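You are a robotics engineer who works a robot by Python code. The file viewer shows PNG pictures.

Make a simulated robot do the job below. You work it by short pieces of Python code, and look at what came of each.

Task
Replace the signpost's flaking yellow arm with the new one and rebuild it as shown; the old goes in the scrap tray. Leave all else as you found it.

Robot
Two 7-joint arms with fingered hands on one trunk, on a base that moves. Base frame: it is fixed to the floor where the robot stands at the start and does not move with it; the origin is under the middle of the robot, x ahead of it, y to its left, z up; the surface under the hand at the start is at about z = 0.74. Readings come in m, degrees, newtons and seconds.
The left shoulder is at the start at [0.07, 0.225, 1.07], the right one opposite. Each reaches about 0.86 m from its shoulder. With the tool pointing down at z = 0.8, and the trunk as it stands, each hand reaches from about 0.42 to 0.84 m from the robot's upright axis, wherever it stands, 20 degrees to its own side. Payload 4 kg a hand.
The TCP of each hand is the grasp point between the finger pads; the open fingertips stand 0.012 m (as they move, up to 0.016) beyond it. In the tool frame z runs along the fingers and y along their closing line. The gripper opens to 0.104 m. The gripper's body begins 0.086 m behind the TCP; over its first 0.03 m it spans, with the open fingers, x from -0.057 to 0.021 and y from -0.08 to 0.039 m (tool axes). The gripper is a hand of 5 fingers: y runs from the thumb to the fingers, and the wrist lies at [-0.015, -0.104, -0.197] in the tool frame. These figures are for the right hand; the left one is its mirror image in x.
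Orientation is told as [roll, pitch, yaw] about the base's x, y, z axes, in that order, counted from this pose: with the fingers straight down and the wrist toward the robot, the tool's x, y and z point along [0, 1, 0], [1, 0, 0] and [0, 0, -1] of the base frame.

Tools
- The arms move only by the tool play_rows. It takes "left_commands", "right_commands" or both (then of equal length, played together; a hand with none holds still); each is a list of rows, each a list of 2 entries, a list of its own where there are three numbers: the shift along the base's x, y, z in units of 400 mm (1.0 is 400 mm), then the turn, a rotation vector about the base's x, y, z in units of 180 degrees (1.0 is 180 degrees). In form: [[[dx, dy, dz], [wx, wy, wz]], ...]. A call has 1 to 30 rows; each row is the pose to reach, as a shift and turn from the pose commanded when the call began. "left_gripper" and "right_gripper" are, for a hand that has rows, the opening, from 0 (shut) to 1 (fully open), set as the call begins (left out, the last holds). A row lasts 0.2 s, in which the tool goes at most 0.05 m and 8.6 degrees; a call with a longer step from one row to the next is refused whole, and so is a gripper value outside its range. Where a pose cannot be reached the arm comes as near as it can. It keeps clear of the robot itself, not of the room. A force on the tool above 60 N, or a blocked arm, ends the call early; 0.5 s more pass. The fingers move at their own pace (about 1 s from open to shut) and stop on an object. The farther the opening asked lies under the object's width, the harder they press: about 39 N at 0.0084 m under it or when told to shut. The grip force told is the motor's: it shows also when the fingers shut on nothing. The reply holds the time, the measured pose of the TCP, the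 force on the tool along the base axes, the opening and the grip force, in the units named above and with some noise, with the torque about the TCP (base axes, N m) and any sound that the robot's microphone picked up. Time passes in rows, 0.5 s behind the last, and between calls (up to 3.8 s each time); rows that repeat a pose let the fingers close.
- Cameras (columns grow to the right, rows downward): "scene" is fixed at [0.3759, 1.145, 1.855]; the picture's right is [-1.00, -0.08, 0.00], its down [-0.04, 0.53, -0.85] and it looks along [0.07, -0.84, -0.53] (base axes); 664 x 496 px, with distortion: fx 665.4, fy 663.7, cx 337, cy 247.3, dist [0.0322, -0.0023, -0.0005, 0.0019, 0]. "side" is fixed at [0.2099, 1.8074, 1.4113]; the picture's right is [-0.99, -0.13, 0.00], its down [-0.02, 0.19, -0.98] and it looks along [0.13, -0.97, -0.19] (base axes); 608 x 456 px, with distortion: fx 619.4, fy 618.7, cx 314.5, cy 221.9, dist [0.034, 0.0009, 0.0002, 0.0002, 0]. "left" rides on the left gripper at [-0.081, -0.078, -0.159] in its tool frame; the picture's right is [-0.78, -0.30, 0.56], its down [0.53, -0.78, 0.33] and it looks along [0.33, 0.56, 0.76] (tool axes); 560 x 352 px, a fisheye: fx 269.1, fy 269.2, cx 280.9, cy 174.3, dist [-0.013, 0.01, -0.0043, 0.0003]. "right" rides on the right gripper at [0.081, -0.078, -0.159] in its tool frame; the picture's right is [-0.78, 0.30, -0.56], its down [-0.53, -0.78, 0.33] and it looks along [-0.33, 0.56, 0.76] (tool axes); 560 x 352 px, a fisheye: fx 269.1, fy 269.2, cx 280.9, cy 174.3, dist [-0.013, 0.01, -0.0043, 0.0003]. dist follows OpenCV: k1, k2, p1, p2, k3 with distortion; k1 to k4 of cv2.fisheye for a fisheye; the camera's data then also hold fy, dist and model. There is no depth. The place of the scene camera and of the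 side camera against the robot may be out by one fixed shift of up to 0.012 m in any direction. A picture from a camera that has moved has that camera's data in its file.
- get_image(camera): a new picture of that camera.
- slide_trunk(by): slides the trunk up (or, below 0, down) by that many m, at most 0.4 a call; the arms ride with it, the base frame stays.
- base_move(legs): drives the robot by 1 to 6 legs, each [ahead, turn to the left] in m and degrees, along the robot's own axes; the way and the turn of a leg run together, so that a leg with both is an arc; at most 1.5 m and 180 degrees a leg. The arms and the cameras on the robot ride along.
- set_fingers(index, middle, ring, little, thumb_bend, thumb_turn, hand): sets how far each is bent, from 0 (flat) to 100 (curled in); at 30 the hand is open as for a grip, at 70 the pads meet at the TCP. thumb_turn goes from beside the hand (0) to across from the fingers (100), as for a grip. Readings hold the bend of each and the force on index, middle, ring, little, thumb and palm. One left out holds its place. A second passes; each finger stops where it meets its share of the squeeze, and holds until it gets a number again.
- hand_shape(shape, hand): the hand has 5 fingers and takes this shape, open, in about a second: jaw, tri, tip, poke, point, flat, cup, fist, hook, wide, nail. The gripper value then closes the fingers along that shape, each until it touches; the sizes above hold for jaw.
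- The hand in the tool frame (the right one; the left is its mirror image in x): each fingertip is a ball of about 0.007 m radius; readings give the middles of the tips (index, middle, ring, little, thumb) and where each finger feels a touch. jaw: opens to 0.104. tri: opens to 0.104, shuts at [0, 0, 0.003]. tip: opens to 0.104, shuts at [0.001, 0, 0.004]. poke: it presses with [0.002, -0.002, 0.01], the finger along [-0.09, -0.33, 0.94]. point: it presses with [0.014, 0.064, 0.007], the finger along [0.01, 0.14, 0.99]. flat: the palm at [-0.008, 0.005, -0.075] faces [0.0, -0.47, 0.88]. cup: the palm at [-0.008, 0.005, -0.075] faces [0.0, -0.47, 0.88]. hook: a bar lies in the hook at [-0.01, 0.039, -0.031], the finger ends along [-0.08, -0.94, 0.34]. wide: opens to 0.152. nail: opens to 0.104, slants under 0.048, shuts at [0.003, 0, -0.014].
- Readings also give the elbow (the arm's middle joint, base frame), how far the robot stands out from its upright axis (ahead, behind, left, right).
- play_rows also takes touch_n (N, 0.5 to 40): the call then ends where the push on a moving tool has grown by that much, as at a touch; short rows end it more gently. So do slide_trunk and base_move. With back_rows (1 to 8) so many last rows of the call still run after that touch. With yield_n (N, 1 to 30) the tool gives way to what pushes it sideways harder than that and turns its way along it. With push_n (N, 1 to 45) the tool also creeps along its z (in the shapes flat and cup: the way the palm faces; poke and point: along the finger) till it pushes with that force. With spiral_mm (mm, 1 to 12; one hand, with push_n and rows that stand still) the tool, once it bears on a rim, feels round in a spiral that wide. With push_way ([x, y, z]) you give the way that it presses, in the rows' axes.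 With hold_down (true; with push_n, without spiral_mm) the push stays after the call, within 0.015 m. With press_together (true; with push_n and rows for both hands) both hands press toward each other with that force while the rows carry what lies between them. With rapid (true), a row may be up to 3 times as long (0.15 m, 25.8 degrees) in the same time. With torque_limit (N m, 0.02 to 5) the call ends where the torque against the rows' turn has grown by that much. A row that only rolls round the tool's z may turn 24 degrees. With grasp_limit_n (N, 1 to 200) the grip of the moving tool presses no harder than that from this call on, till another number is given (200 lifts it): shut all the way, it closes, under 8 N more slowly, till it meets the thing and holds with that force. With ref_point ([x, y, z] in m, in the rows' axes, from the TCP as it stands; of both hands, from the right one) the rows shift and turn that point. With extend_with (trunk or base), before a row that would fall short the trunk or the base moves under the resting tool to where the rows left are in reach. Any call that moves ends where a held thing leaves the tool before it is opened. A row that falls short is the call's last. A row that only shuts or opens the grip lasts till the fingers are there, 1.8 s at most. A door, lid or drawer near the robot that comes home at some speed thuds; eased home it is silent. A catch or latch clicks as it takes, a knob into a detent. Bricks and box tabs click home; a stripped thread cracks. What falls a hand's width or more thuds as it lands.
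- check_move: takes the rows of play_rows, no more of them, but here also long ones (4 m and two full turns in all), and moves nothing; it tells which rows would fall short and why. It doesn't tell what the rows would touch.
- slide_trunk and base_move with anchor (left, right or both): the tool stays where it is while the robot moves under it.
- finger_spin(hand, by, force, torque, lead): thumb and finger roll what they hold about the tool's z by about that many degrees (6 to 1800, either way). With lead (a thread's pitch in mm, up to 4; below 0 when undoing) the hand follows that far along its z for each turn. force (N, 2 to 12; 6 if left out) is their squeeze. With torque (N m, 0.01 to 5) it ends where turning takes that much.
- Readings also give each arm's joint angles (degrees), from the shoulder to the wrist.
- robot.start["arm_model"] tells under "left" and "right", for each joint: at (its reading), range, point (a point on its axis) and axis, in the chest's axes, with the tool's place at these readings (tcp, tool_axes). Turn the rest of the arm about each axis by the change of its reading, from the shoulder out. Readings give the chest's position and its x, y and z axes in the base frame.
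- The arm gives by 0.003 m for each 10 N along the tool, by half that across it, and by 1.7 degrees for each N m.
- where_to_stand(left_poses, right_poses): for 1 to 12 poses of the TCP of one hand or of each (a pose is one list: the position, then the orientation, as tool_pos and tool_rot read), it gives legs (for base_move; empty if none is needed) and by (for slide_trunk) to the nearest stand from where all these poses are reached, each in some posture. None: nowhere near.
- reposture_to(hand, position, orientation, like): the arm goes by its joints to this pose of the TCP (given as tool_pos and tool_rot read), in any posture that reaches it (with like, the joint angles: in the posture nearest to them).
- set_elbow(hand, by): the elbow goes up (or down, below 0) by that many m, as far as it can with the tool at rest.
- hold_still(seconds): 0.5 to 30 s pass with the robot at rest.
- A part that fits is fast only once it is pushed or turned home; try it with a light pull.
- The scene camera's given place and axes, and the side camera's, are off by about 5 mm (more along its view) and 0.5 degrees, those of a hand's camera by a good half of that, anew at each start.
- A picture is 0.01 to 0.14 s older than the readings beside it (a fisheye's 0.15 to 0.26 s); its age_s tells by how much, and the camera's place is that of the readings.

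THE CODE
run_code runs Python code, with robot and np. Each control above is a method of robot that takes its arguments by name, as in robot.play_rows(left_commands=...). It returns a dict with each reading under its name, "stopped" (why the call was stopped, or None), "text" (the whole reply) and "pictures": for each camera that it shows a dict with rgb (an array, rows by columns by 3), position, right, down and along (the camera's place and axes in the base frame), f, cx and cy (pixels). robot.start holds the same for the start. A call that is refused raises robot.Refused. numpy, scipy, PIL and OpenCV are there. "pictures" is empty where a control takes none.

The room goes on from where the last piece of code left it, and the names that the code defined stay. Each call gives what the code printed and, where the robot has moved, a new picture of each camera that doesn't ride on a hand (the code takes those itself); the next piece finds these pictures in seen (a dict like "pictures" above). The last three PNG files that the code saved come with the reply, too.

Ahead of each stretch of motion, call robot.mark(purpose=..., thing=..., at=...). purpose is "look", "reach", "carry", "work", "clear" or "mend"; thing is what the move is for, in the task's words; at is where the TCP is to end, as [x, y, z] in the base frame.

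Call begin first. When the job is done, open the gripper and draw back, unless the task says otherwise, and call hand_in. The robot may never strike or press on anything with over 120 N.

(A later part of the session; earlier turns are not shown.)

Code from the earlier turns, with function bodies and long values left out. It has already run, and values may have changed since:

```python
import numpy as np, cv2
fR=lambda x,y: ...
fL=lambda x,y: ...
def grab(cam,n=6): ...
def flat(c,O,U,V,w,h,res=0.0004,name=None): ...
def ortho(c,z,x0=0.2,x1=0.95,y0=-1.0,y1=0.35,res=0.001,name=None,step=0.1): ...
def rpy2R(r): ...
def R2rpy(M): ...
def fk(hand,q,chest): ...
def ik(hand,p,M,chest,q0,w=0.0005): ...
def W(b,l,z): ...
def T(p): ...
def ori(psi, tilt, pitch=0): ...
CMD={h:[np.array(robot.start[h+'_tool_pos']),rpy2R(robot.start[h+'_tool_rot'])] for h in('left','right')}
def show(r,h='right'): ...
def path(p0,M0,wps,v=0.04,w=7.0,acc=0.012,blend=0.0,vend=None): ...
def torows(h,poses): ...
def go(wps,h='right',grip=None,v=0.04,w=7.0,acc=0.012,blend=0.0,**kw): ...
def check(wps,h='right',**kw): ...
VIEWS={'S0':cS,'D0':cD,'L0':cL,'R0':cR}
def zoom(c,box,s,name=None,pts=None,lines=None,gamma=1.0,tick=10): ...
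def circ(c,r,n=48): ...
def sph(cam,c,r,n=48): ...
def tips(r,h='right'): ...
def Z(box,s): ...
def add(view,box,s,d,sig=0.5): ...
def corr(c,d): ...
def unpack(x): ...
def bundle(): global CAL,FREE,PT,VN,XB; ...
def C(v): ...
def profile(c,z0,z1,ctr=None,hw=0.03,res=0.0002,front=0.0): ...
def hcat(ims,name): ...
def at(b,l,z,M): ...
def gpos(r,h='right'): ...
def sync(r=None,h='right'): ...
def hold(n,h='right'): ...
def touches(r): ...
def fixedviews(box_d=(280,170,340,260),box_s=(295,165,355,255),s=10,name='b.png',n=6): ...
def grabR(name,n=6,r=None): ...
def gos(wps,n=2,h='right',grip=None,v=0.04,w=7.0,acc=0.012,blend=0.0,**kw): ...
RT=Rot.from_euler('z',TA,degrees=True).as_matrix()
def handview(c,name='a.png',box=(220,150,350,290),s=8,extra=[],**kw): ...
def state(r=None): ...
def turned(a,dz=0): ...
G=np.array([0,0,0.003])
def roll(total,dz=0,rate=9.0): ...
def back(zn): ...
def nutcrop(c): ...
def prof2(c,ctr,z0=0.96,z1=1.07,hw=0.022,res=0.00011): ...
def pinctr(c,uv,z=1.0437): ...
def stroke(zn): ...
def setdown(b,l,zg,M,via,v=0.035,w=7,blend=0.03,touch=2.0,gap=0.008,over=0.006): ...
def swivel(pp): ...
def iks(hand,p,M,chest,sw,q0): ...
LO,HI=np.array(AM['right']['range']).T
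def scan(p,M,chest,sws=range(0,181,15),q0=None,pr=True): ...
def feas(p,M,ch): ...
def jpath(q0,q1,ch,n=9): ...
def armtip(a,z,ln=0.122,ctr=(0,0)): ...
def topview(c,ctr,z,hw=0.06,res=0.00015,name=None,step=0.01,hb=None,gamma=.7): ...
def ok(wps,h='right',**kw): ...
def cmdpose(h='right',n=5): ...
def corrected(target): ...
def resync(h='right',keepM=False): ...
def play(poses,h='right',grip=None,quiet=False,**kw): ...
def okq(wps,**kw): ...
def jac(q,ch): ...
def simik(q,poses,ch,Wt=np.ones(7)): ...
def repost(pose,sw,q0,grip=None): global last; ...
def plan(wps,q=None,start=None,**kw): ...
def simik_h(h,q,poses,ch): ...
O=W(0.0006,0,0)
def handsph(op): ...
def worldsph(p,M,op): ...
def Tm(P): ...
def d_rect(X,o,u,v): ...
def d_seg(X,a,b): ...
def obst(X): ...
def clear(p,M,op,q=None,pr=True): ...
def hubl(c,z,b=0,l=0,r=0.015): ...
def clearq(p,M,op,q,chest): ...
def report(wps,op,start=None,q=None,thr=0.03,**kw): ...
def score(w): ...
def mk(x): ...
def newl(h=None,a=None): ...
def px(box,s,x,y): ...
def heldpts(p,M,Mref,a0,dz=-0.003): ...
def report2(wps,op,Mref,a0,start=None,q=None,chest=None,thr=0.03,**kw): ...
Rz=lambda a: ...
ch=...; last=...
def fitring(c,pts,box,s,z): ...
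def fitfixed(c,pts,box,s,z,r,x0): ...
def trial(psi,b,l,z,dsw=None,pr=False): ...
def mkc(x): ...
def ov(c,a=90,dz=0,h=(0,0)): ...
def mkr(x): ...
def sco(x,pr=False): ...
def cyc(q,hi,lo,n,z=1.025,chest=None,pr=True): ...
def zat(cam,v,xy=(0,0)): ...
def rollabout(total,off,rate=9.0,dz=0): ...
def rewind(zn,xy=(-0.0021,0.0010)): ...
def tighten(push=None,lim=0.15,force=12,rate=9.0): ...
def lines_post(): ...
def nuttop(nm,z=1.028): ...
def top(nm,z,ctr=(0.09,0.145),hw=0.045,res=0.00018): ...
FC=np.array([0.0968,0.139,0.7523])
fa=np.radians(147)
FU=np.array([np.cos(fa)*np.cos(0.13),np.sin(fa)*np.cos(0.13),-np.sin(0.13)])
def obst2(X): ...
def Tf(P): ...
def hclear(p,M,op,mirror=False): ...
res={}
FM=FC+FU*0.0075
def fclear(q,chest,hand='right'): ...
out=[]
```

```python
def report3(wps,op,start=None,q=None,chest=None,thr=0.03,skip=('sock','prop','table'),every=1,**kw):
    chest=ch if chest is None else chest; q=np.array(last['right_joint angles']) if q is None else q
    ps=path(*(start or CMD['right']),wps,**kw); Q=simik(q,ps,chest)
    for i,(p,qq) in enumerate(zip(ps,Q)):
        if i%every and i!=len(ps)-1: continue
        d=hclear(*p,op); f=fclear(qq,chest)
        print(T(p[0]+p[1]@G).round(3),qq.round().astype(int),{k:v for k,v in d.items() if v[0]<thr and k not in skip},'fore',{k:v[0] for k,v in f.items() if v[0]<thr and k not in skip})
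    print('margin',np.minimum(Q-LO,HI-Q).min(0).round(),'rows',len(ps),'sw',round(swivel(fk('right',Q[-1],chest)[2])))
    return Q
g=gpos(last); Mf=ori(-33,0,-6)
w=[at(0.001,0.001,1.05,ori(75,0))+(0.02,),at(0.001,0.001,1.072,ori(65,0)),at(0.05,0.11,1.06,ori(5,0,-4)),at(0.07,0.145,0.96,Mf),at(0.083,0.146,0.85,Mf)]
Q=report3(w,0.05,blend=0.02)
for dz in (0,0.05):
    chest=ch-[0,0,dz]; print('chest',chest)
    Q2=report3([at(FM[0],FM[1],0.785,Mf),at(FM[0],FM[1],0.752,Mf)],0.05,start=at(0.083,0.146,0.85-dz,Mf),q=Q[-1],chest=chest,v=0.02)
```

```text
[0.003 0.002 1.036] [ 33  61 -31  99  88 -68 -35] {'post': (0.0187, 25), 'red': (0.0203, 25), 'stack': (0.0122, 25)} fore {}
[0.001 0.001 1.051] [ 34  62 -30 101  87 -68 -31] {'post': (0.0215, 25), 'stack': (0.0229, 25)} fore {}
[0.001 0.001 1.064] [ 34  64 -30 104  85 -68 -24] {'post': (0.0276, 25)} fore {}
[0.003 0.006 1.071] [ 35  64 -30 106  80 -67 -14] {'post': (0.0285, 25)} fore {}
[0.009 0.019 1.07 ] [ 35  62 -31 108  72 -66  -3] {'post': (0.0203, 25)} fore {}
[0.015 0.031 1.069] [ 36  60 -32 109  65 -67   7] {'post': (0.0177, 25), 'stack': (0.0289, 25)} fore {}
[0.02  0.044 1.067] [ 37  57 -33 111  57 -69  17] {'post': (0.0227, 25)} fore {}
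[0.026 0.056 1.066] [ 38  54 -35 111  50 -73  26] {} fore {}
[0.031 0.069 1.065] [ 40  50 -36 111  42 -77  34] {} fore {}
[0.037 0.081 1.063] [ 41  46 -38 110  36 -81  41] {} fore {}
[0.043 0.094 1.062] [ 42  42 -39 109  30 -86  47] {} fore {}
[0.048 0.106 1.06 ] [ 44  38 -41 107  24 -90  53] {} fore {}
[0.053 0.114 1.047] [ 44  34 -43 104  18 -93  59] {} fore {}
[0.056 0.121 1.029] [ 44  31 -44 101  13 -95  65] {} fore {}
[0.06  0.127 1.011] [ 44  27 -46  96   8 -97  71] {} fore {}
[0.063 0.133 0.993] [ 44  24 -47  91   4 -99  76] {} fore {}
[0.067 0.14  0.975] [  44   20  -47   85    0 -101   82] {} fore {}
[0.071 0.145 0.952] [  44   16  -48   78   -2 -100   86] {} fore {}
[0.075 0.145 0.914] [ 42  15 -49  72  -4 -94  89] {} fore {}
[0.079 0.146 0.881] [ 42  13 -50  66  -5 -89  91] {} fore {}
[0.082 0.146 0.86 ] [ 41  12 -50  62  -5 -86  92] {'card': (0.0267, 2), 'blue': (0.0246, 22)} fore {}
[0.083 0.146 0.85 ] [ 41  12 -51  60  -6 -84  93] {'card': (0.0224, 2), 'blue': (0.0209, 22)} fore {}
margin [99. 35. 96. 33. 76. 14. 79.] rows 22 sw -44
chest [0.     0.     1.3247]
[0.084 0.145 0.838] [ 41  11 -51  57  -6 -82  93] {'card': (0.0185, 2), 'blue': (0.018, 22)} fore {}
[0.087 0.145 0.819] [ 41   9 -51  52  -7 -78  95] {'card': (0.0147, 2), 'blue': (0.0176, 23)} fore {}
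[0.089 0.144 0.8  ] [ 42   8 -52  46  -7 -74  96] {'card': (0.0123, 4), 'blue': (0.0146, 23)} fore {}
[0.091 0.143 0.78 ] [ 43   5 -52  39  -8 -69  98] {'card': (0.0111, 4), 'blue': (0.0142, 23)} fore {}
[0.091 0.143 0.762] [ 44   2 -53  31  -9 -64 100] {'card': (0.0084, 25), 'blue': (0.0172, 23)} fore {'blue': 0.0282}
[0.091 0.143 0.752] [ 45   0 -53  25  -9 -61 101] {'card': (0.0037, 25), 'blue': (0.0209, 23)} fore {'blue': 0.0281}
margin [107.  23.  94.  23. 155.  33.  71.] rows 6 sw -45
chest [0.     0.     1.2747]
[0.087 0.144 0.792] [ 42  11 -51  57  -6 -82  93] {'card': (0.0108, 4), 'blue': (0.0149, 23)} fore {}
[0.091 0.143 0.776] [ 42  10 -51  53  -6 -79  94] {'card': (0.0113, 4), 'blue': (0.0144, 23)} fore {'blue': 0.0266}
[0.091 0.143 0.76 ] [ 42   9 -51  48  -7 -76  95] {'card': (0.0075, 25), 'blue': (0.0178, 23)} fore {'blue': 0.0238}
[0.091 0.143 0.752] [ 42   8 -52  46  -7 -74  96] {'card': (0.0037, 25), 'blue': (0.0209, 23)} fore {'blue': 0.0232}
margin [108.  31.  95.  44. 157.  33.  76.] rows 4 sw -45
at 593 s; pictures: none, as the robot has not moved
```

```python
robot.mark(purpose='clear',thing='brass nut',at=W(0,0,1.072).tolist())
r=play(hold(3),grip=0.48)
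c1=grabR('R105',8)
assert ok(w,blend=0.02)
robot.mark(purpose='mend',thing='finial that fell on the table',at=at(FM[0],FM[1],0.752,Mf)[0].tolist())
r=gos(w,n=2,blend=0.02); print(gpos(r))
c=grabR('R106',6)
def finl(c,ctr=None,u=None):
    ctr=FC if ctr is None else ctr; u=FU if u is None else u
    e1=np.cross(u,[0,0,1.]) if abs(u[2])<0.9 else np.cross(u,[1.,0,0]); e1/=np.linalg.norm(e1); e2=np.cross(u,e1); a=np.linspace(0,2*np.pi,33)
    ring=lambda s,r_: np.array([W(*(ctr+u*s+r_*(e1*np.cos(t)+e2*np.sin(t)))) for t in a])
    return [sph(c,W(*ctr),0.0118),ring(0.0245,0.0085),ring(0.012,0.0085)]
handview(c,'a.png',box=(170,120,390,330),s=5,extra=finl(c))
fixedviews(box_d=(225,170,345,320),box_s=(230,170,370,345),s=5)
```

```text
t 595.0 stop None | T [0.0038 0.0027 1.0282] rot [0.2, -0.2, 56.3] F [-0.8, 0.0, -0.1] tq [0.0, 0.01, 0.05] open 0.0498 grip 0.2 ff [0.0, 0.0, 0.0, 0.1, 0.0, 0.0] q [32.8, 60.2, -31.1, 97.2, 87.9, -67.9, -37.5] elbow [-0.239 -0.297  1.191]
t 599.8 stop None | T [0.0823 0.1458 0.8532] rot [0.0, -5.5, -54.3] F [-0.1, 0.9, -0.4] tq [0.01, 0.01, 0.04] open 0.0498 grip 0.0 ff [0.1, 0.0, 0.1, 0.1, 0.0, 0.0] q [41.3, 11.4, -50.3, 59.2, -5.5, -83.6, 92.7] elbow [-0.216 -0.042  1.09 ]
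[0.0825 0.1456 0.8502]
at 600 s; pictures: scene, side, a.png, b.png
```

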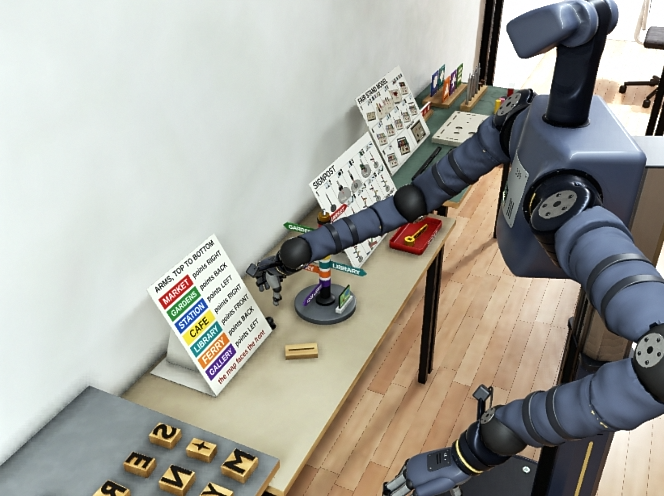

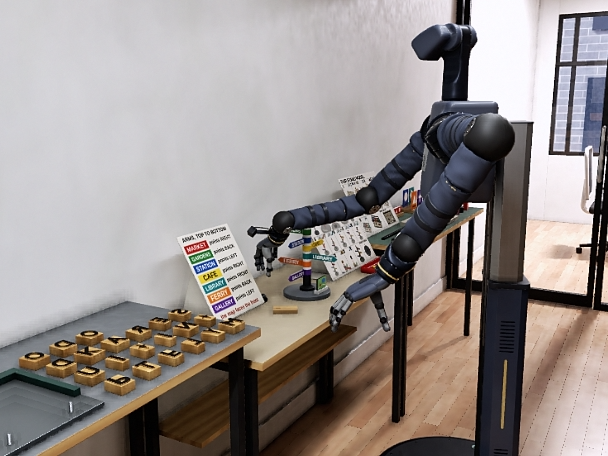

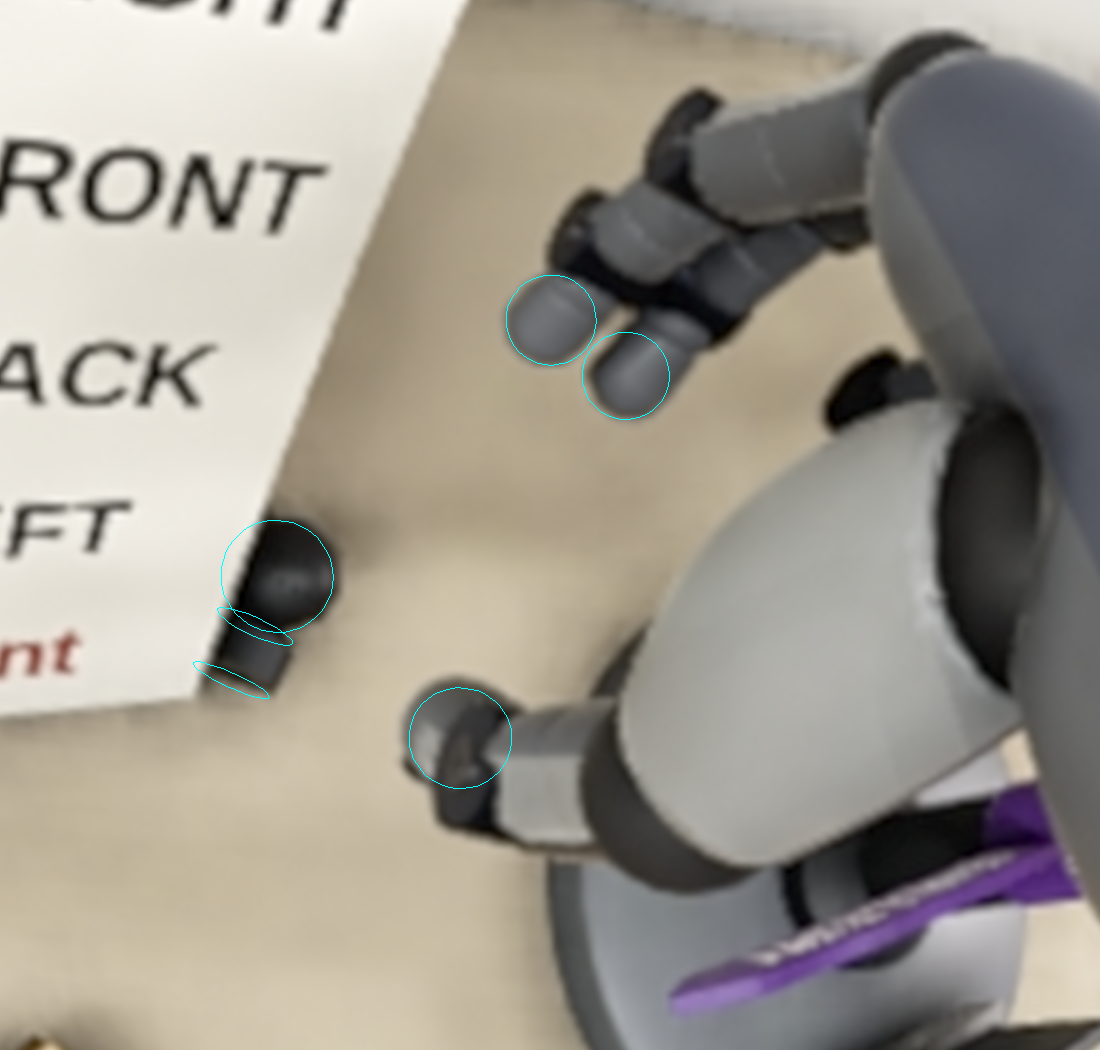

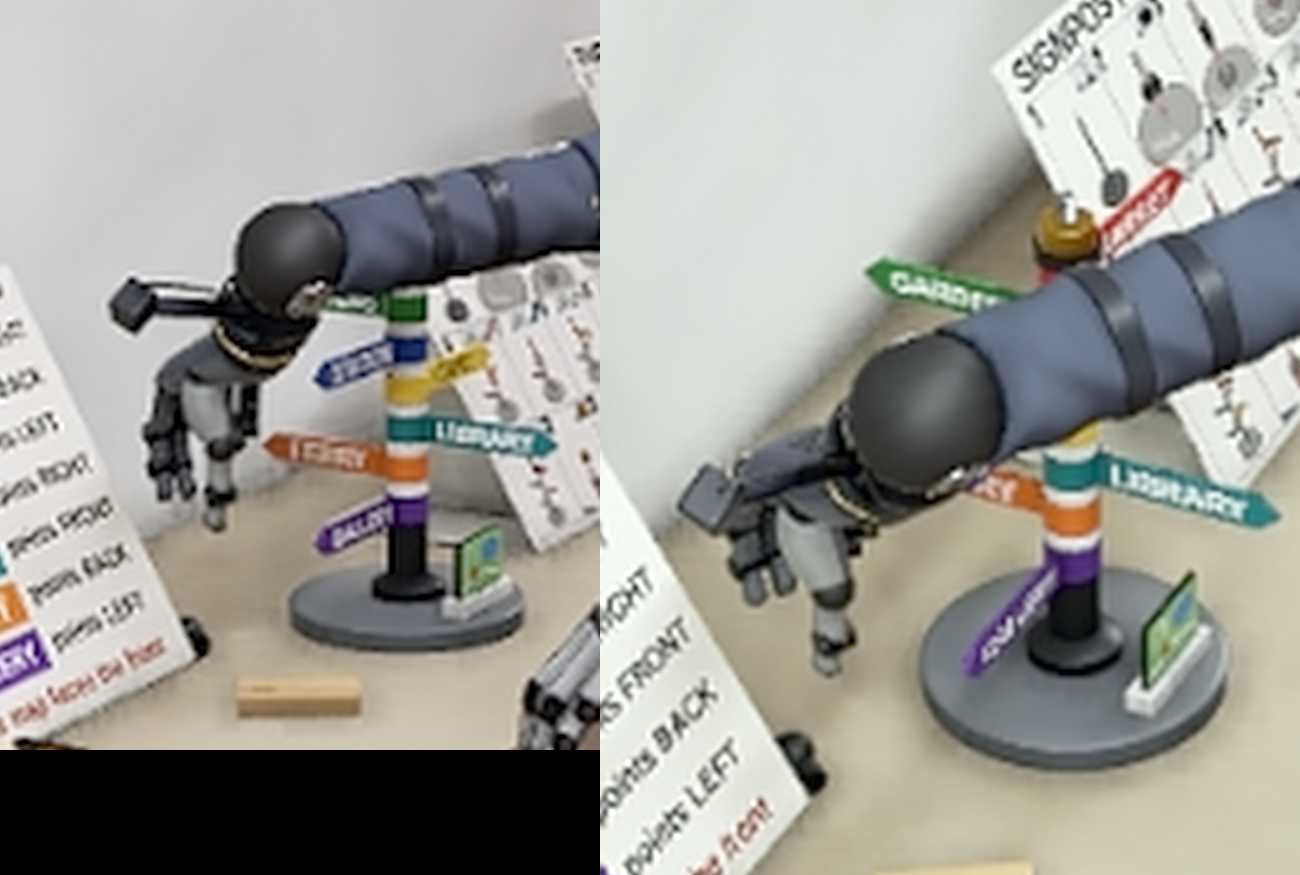

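```python
FC=FC+[0.0,-0.0010,0]; FM=FC+FU*0.0075
xt=np.array([np.cos(np.radians(57)),np.sin(np.radians(57))])
tg=FM[:2]-0.0008*xt; print(tg)
r=gos([at(0.089,0.1435,0.81,Mf),at(tg[0],tg[1],0.772,Mf)],n=2,v=0.02,acc=0.008); print(gpos(r))
c=grabR('R107',6)
handview(c,'a.png',box=(190,140,350,300),s=6,extra=finl(c))
fixedviews(box_d=(235,220,325,320),box_s=(240,230,340,345),s=7)
```

```text
[0.0901 0.1414]
t 601.7 stop None | T [0.0902 0.1418 0.7762] rot [0.0, -5.5, -54.3] F [0.8, -0.2, -0.3] tq [-0.01, 0.0, -0.02] open 0.0498 grip 0.1 ff [0.1, 0.0, 0.0, 0.0, 0.1, 0.0] q [42.4, 4.3, -51.2, 36.3, -9.1, -67.4, 98.0] elbow [-0.222 -0.001  1.09 ]
[0.0905 0.1416 0.7732]
at 602 s; pictures: scene, side, a.png, b.png
```

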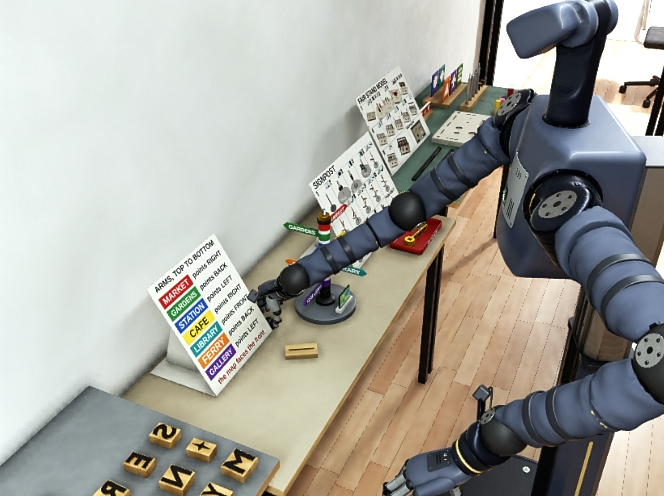

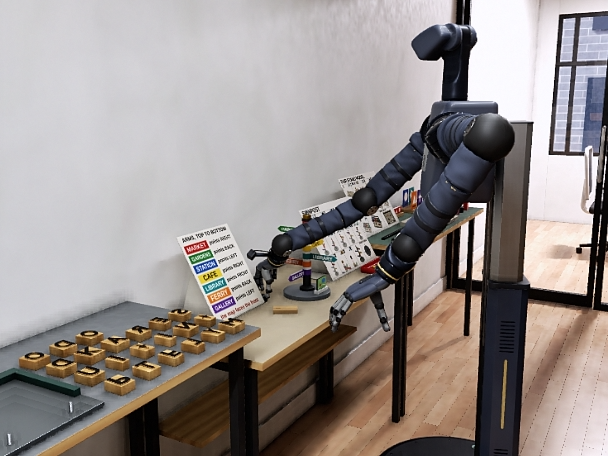

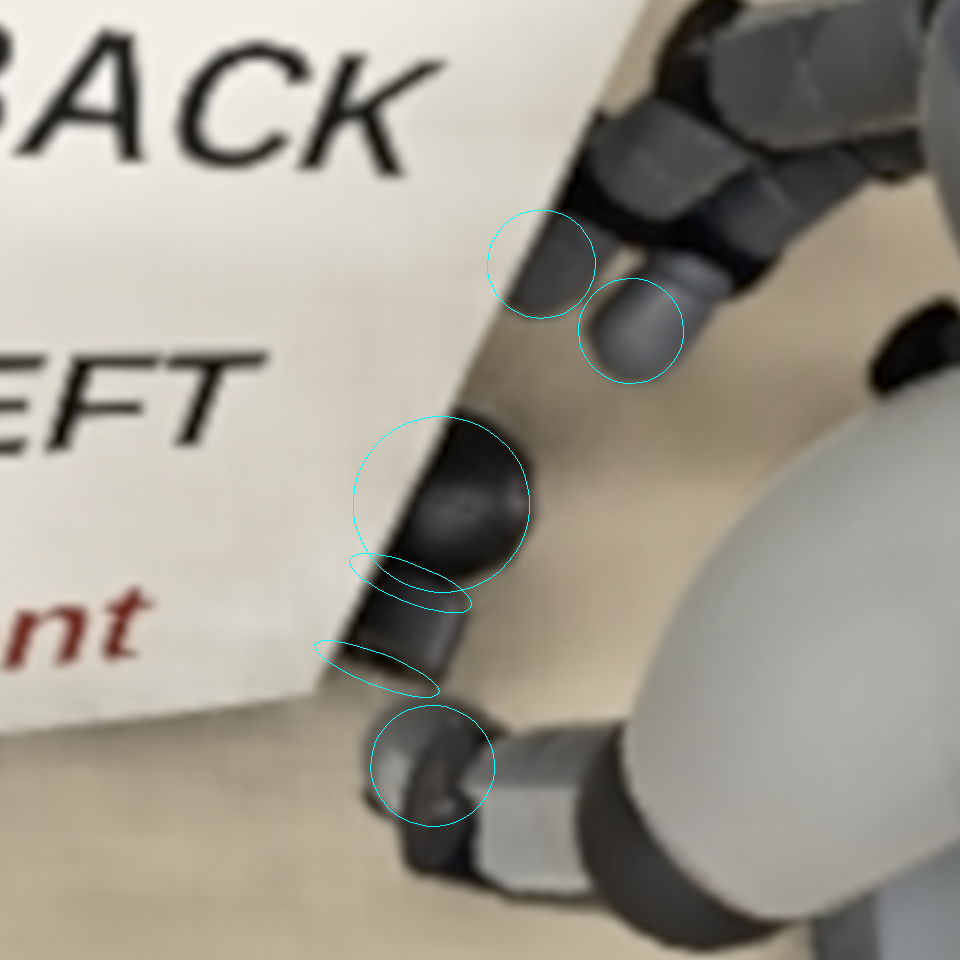

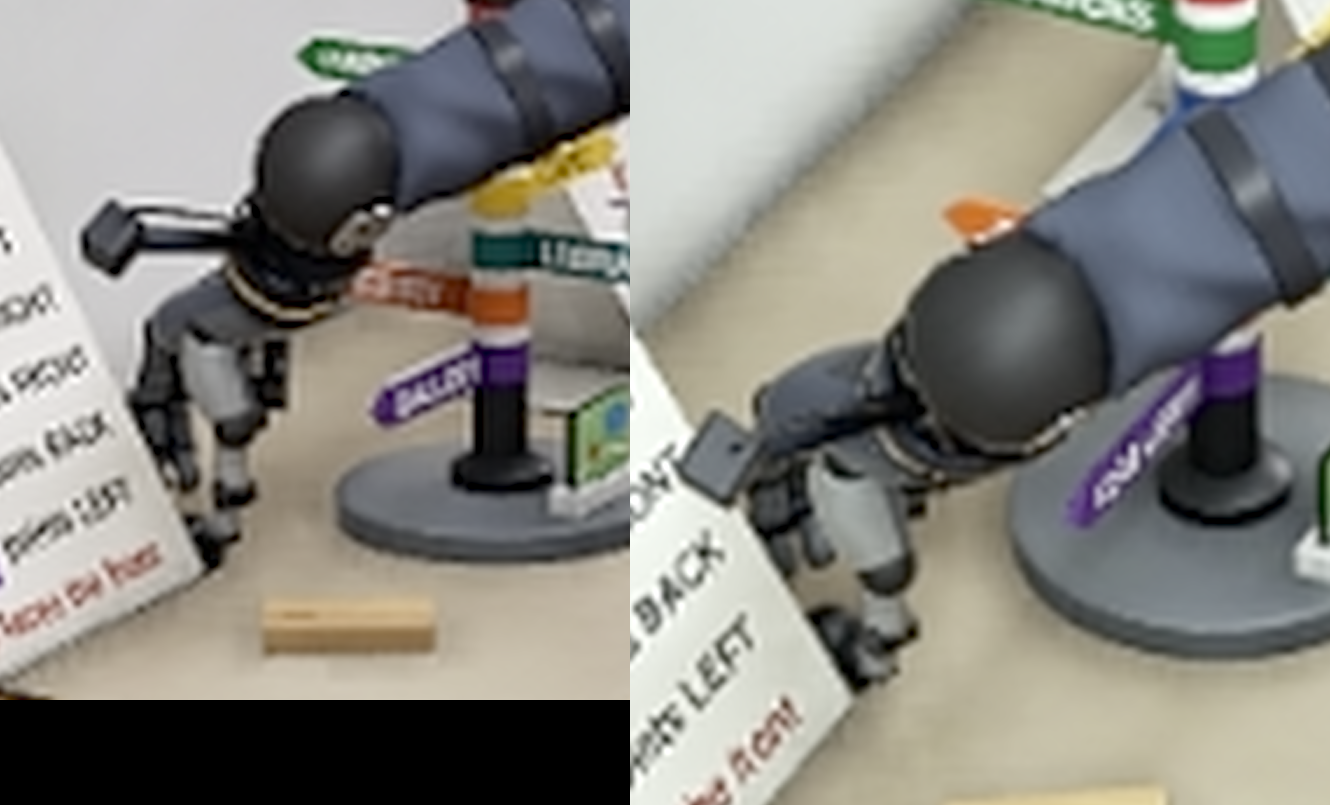

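```python
print('G',G,'FC',FC,'FU',FU)
c=grabR('R108'); handview(c,'a.png',box=(180,110,400,330),s=4,extra=finl(c))
VIEWS['Sn']=grab('scene');VIEWS['Dn']=grab('side')
hcat([zoom(C('Sn'),(150,100,450,340),3,gamma=.7),zoom(C('Dn'),(200,120,440,360),3,gamma=.7)],'b.png')
```

```text
G [0.    0.    0.003] FC [0.0968 0.138  0.7523] FU [-0.8316  0.54   -0.1296]
at 602 s; pictures: a.png, b.png
```

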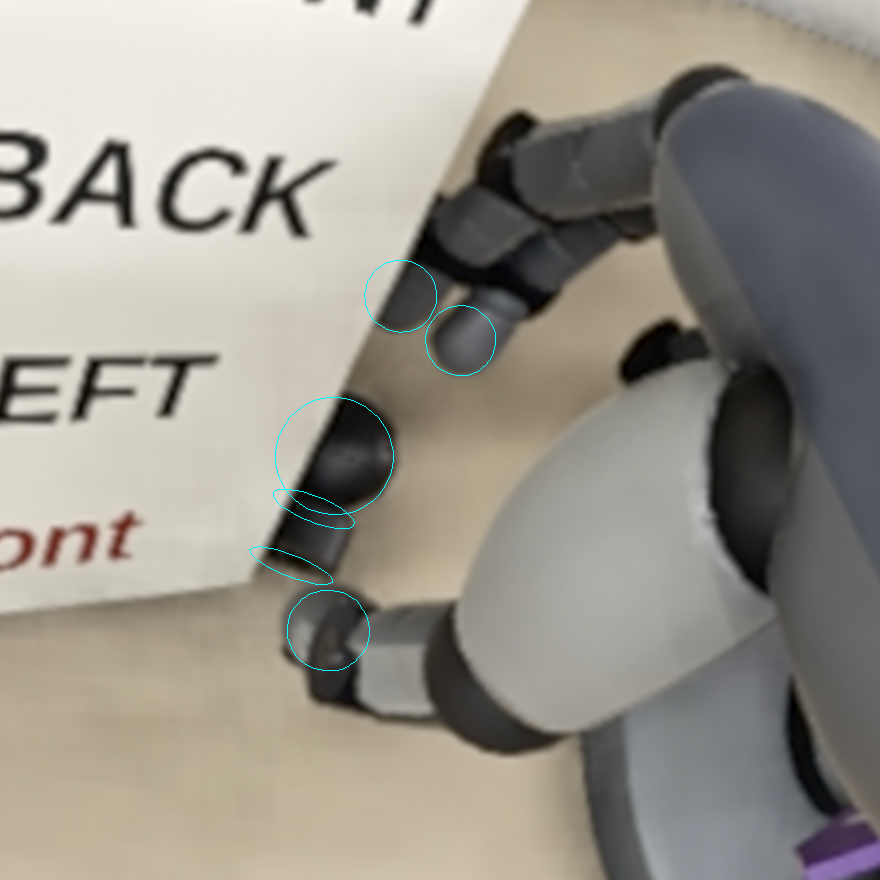

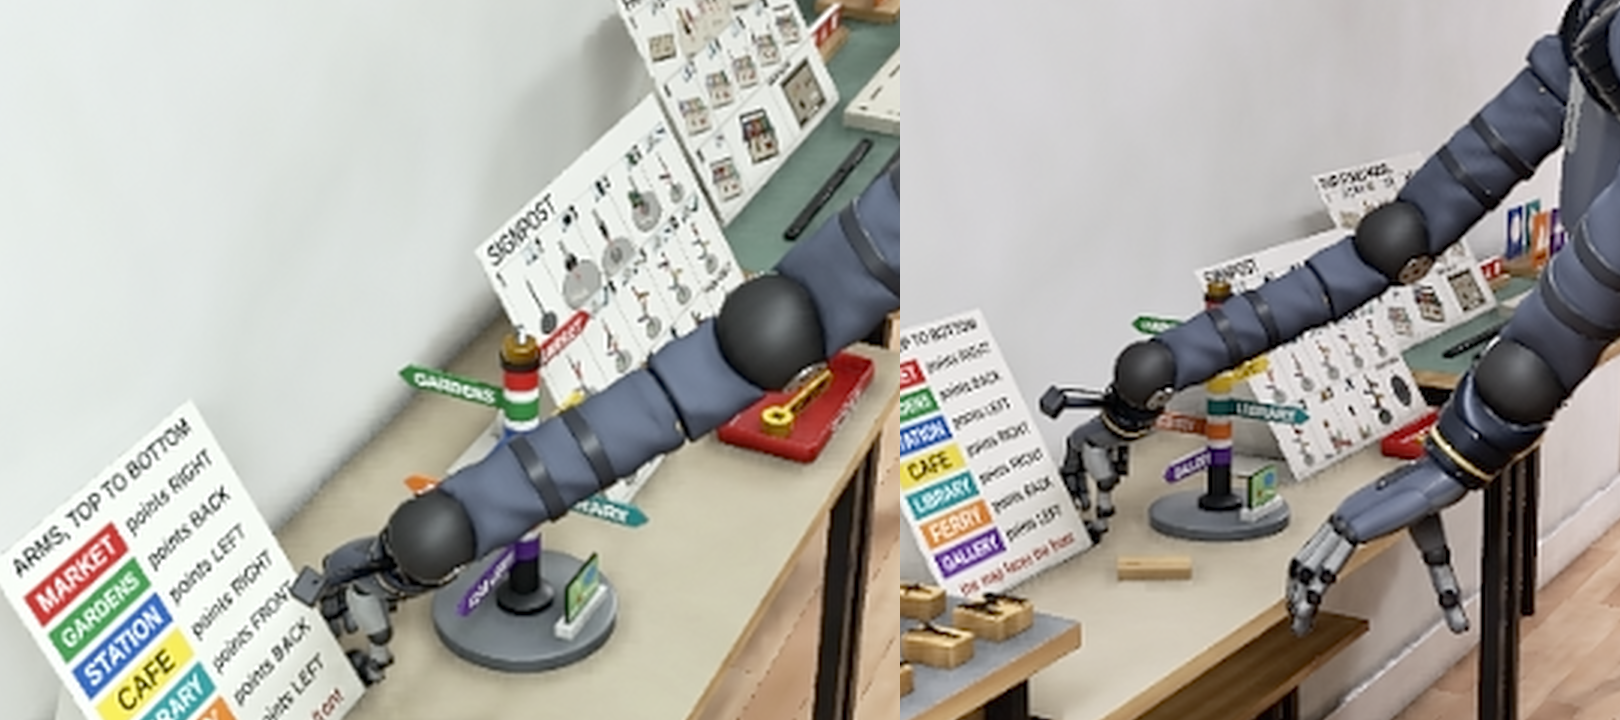

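```python
print(tg, gpos(last))
Q=report3([at(tg[0],tg[1],0.752,Mf)],0.05,v=0.006,skip=('table',))
p1=at(tg[0],tg[1],0.752,Mf)
tp=np.array(last['right_fingertips'])
for i in (0,1,4): print(i,T(p1[0]+p1[1]@tp[i]).round(4))
print('mouth',FC+FU*0.0245,'back',FC-FU*0.0118)
c=C('R108')
zoom(c,(220,160,330,290),7,'a.png',lines=[sph(c,p1[0]+p1[1]@tp[i],0.007) for i in (0,1,4)]+finl(c),gamma=.7)
```

```text
[0.0901 0.1414] [0.0905 0.1416 0.7732]
[0.09  0.141 0.767] [ 43   4 -52  34 -10 -66  99] {'card': (0.0115, 25), 'blue': (0.0141, 23), 'sock': (0.0082, 25), 'prop': (0.0175, 25)} fore {'blue': 0.0277}
[0.09  0.141 0.762] [ 43   3 -52  32 -10 -65  99] {'card': (0.0089, 25), 'blue': (0.0155, 23), 'sock': (0.006, 25), 'prop': (0.0136, 25)} fore {'blue': 0.0271}
[0.09  0.141 0.757] [ 44   2 -52  29 -10 -63 100] {'card': (0.0063, 25), 'blue': (0.0173, 23), 'sock': (0.0047, 25), 'prop': (0.0102, 25)} fore {'blue': 0.0268}
[0.09  0.141 0.752] [ 44   1 -52  26 -10 -61 100] {'card': (0.0042, 25), 'blue': (0.0194, 23), 'sock': (0.0045, 25), 'prop': (0.0077, 25)} fore {'blue': 0.0269}
margin [109.  24.  95.  24. 154.  49.  72.] rows 4 sw -44
0 [0.122  0.1307 0.7543]
1 [0.1129 0.1175 0.7537]
4 [0.0619 0.1591 0.7486]
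mouth [0.0764 0.1512 0.7491] back [0.1066 0.1316 0.7538]
at 602 s; pictures: a.png
```

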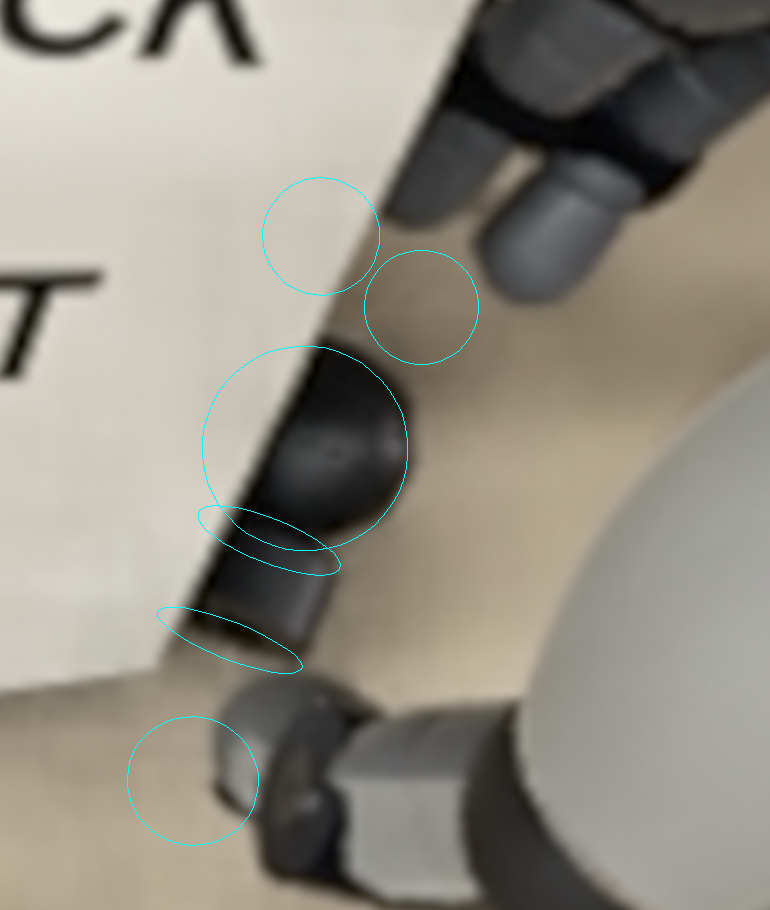

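```python
robot.mark(purpose='mend',thing='fallen finial',at=at(tg[0],tg[1],0.7528,Mf)[0].tolist())
r=gos([at(tg[0]+0.0004,tg[1]-0.0003,0.7528,Mf)],n=2,v=0.005,acc=0.003,touch_n=3.0); touches(r); print(gpos(r))
c=grabR('R109'); handview(c,'a.png',box=(220,160,350,300),s=6,extra=finl(c))
```

```text
t 603.3 stop None | T [0.0888 0.142  0.7559] rot [0.0, -5.5, -54.3] F [-0.4, 0.0, -0.1] tq [-0.02, -0.01, 0.0] open 0.0498 grip 0.1 ff [0.0, 0.1, 0.0, 0.1, 0.0, 0.0] q [44.1, 0.6, -51.6, 26.0, -10.2, -61.3, 100.2] elbow [-0.224  0.023  1.1  ]
[0.089  0.1418 0.7529]
at 603 s; pictures: scene, side, a.png
```

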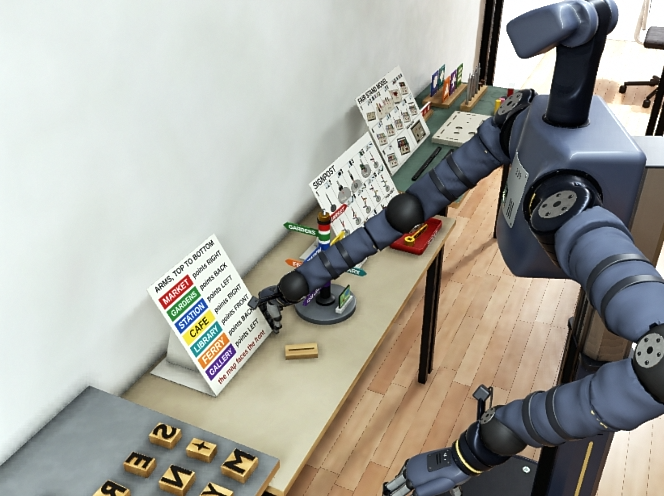

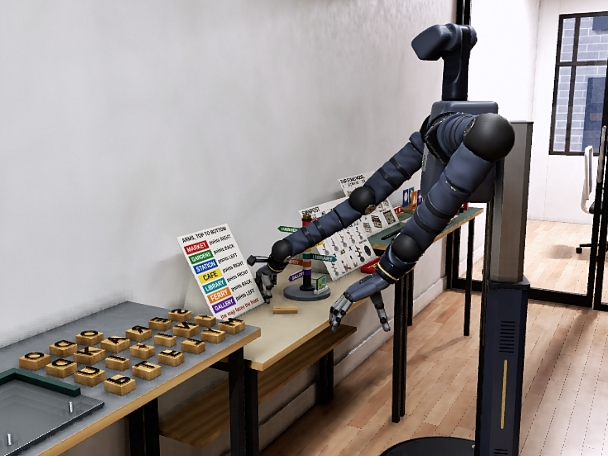

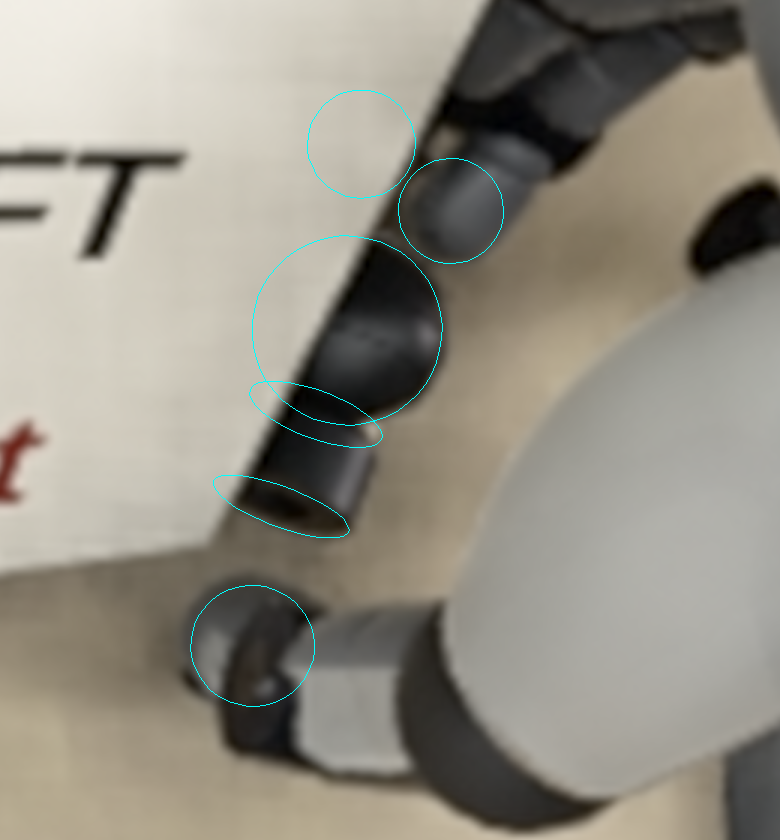

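```python
r=play(hold(2),grip=0.0,grasp_limit_n=7); touches(r); print(gpos(r), r['right_fingertips'])
c=grabR('R110'); handview(c,'a.png',box=(220,160,350,300),s=6,extra=finl(c))
```

```text
t 604.8 stop None | T [0.0888 0.1418 0.7558] rot [0.0, -5.5, -54.3] F [-0.1, -0.6, -0.4] tq [0.03, 0.0, 0.01] open 0.0304 grip 5.6 ff [2.2, 2.3, 0.1, 0.1, 4.1, 0.0] q [44.1, 0.7, -51.6, 26.0, -10.2, -61.3, 100.2] elbow [-0.224  0.023  1.1  ]
right_touch [[0.0048, 0.0157, 0.0029], [-0.0054, 0.0158, 0.0038], None, None, [-0.0001, -0.0187, 0.0006]]
[0.0891 0.1416 0.7528] [[0.0078, 0.0209, 0.0038], [-0.0077, 0.0193, 0.0039], [-0.0251, -0.0069, -0.0576], [-0.0355, -0.0079, -0.0654], [-0.0002, -0.0235, 0.0027]]
at 605 s; pictures: scene, side, a.png
```

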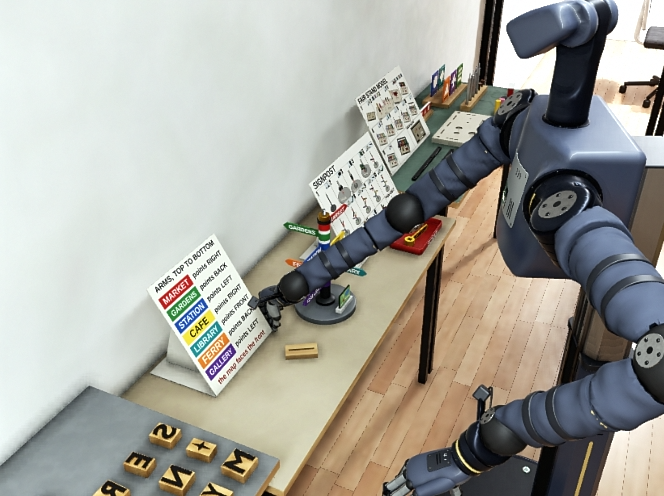

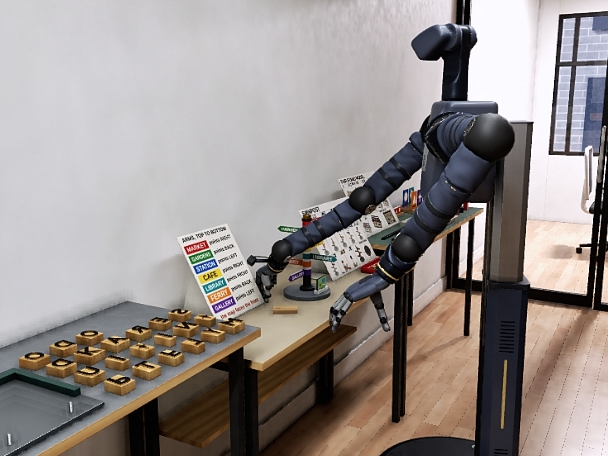

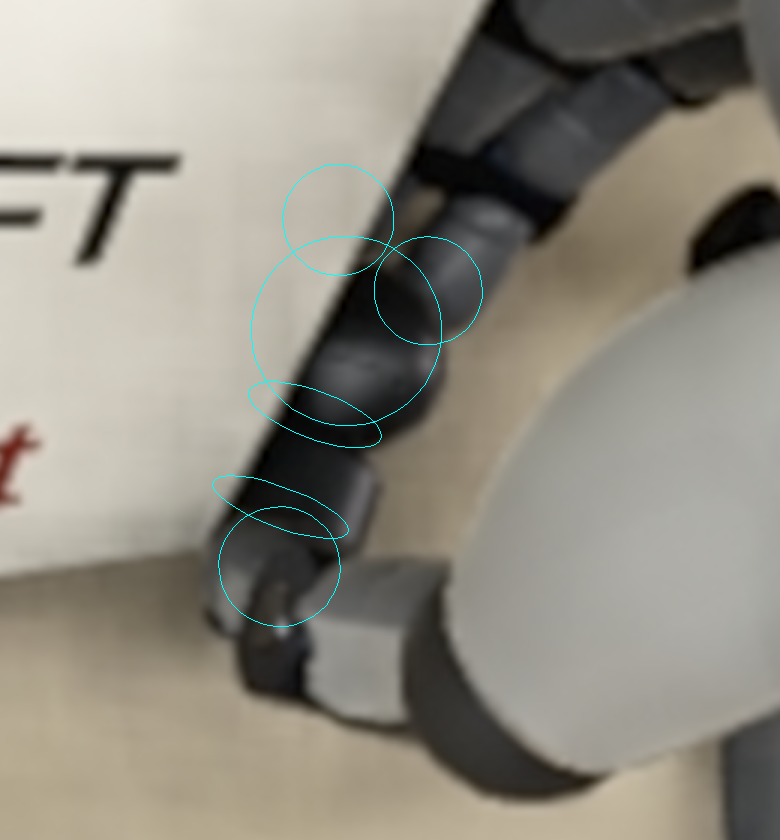

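```python
print(LO,HI)
g0=gpos(last); print(g0, T(CMD['right'][0]+CMD['right'][1]@G))
b0,l0,_=T(CMD['right'][0]+CMD['right'][1]@G)
LB,LL=-0.06,0.315
Ml=ori(-38,0,-6)
wps=[at(b0-0.004,l0-0.002,0.772,Mf),at(0.05,0.165,0.805,Mf),at(0.0,0.245,0.81,Ml),at(LB,LL,0.785,Ml),at(LB,LL,0.753,Ml)]
Q=report3(wps,0.03,v=0.02,blend=0.012,skip=('sock','table'))
ok(wps)
```

```text
[ -66.  -23. -147.    2. -164. -115. -172.] [170. 147. 147. 144. 164. 115. 172.]
[0.0891 0.1416 0.7528] [0.0905 0.1411 0.7528]
[0.088 0.14  0.764] [ 42   4 -51  35 -10 -66  99] {'card': (0.007, 25), 'blue': (0.0132, 23), 'prop': (0.014, 25)} fore {'blue': 0.0272}
[0.079 0.145 0.779] [ 40   6 -51  43 -10 -71  98] {'card': (0.0087, 2), 'blue': (0.0147, 23)} fore {}
[0.066 0.154 0.791] [ 39   7 -51  49 -10 -76  98] {'card': (0.0067, 2), 'purple': (0.0254, 15), 'blue': (0.0178, 22)} fore {}
[0.053 0.163 0.802] [ 38   7 -52  54 -10 -80  98] {'card': (0.0183, 2), 'purple': (0.02, 15), 'blue': (0.014, 21)} fore {}
[0.042 0.178 0.806] [ 38   5 -52  54 -11 -82  99] {'card': (0.0297, 2), 'purple': (0.0228, 15), 'blue': (0.0178, 21)} fore {}
[0.031 0.195 0.807] [ 38   3 -52  53 -12 -84 100] {} fore {}
[0.021 0.211 0.808] [ 39   0 -53  50 -12 -85 102] {} fore {}
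[0.011 0.228 0.809] [ 39  -3 -53  48 -13 -86 104] {} fore {}
[-0.     0.245  0.809] [ 40  -6 -53  45 -14 -87 106] {} fore {}
[-0.012  0.259  0.805] [ 40  -9 -54  42 -14 -87 107] {} fore {}
[-0.025  0.274  0.8  ] [ 41 -12 -54  38 -15 -86 109] {} fore {}
[-0.037  0.288  0.795] [ 41 -15 -55  33 -15 -85 111] {} fore {}
[-0.05   0.303  0.789] [ 42 -19 -55  27 -16 -83 113] {} fore {}
[-0.059  0.314  0.781] [ 45 -25 -55  14 -16 -77 116] {} fore {}
[-0.06   0.315  0.763] [ 48 -29 -55   1 -16 -70 120] {} fore {}
[-0.06   0.315  0.753] [ 50 -32 -54  -6 -17 -66 122] {} fore {}
margin [104.  -9.  92.  -8. 147.  28.  50.] rows 16 sw 149
right hand would fall short: row 8, 9, 10, 11 (row 8: the arm would meet the robot's body; short by 0.028 m and 0.0 degrees; the last pose is in reach with the trunk moved by -0.15 m; with extend_with the robot looks for a place from which the rows are in reach)
right fingertips at the last pose, as now bent (base frame): [[0.587, -0.013, 0.754], [0.572, -0.021, 0.754], [0.541, -0.001, 0.813], [0.53, -0.005, 0.82], [0.557, 0.021, 0.751]]
at 605 s; pictures: scene, side
```

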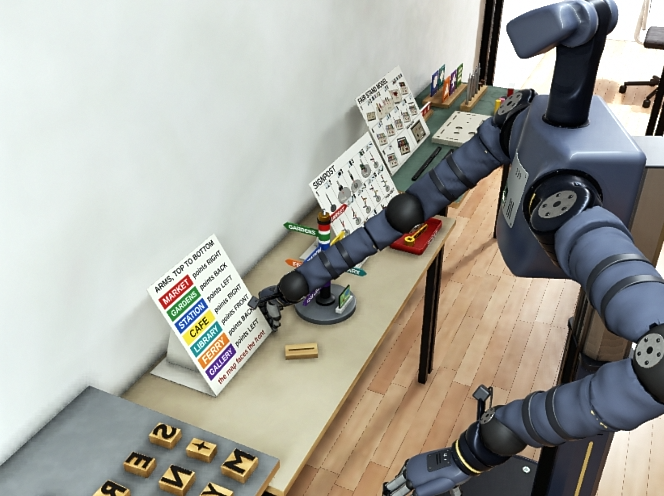

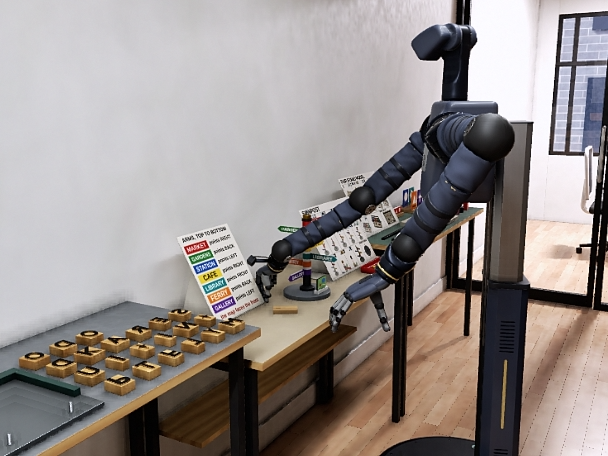

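```python
print(O,RT,ch)
print(np.c_[np.arange(len(handsph(0.02))),handsph(0.02)].round(3))
```

```text
[ 0.5122 -0.3145  0.    ] [[ 0.9336  0.3584  0.    ]
 [-0.3584  0.9336 -0.    ]
 [-0.      0.      1.    ]] [0.     0.     1.3247]
[[ 0.     0.009  0.017  0.004  0.008]
 [ 1.     0.01   0.023 -0.006  0.008]
 [ 2.     0.01   0.028 -0.015  0.01 ]
 [ 3.     0.011  0.03  -0.028  0.009]
 [ 4.     0.012  0.031 -0.041  0.011]
 [ 5.     0.012  0.027 -0.062  0.011]
 [ 6.     0.012  0.022 -0.083  0.014]
 [ 7.    -0.009  0.017  0.004  0.008]
 [ 8.    -0.01   0.023 -0.006  0.008]
 [ 9.    -0.01   0.028 -0.015  0.01 ]
 [10.    -0.011  0.03  -0.028  0.009]
 [11.    -0.012  0.031 -0.041  0.011]
 [12.    -0.012  0.027 -0.062  0.011]
 [13.    -0.012  0.022 -0.083  0.014]
 [14.    -0.028  0.006 -0.042  0.011]
 [15.    -0.046  0.    -0.052  0.01 ]
 [16.    -0.028 -0.012 -0.05   0.009]
 [17.    -0.028  0.022 -0.083  0.013]
 [18.    -0.046  0.018 -0.085  0.012]
 [19.    -0.04   0.012 -0.065  0.014]
 [20.     0.003 -0.003 -0.103  0.02 ]
 [21.    -0.035 -0.003 -0.103  0.02 ]
 [22.    -0.015 -0.038 -0.122  0.032]
 [23.    -0.015 -0.07  -0.152  0.04 ]
 [24.    -0.015 -0.104 -0.197  0.043]
 [25.     0.    -0.018  0.003  0.008]
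 [26.     0.    -0.029 -0.015  0.011]
 [27.     0.    -0.03  -0.03   0.01 ]
 [28.     0.    -0.031 -0.046  0.013]
 [29.     0.004 -0.03  -0.073  0.018]
 [30.     0.087 -0.085 -0.17   0.027]
 [31.     0.045 -0.08  -0.162  0.013]]
at 605 s; pictures: none, as the robot has not moved
```

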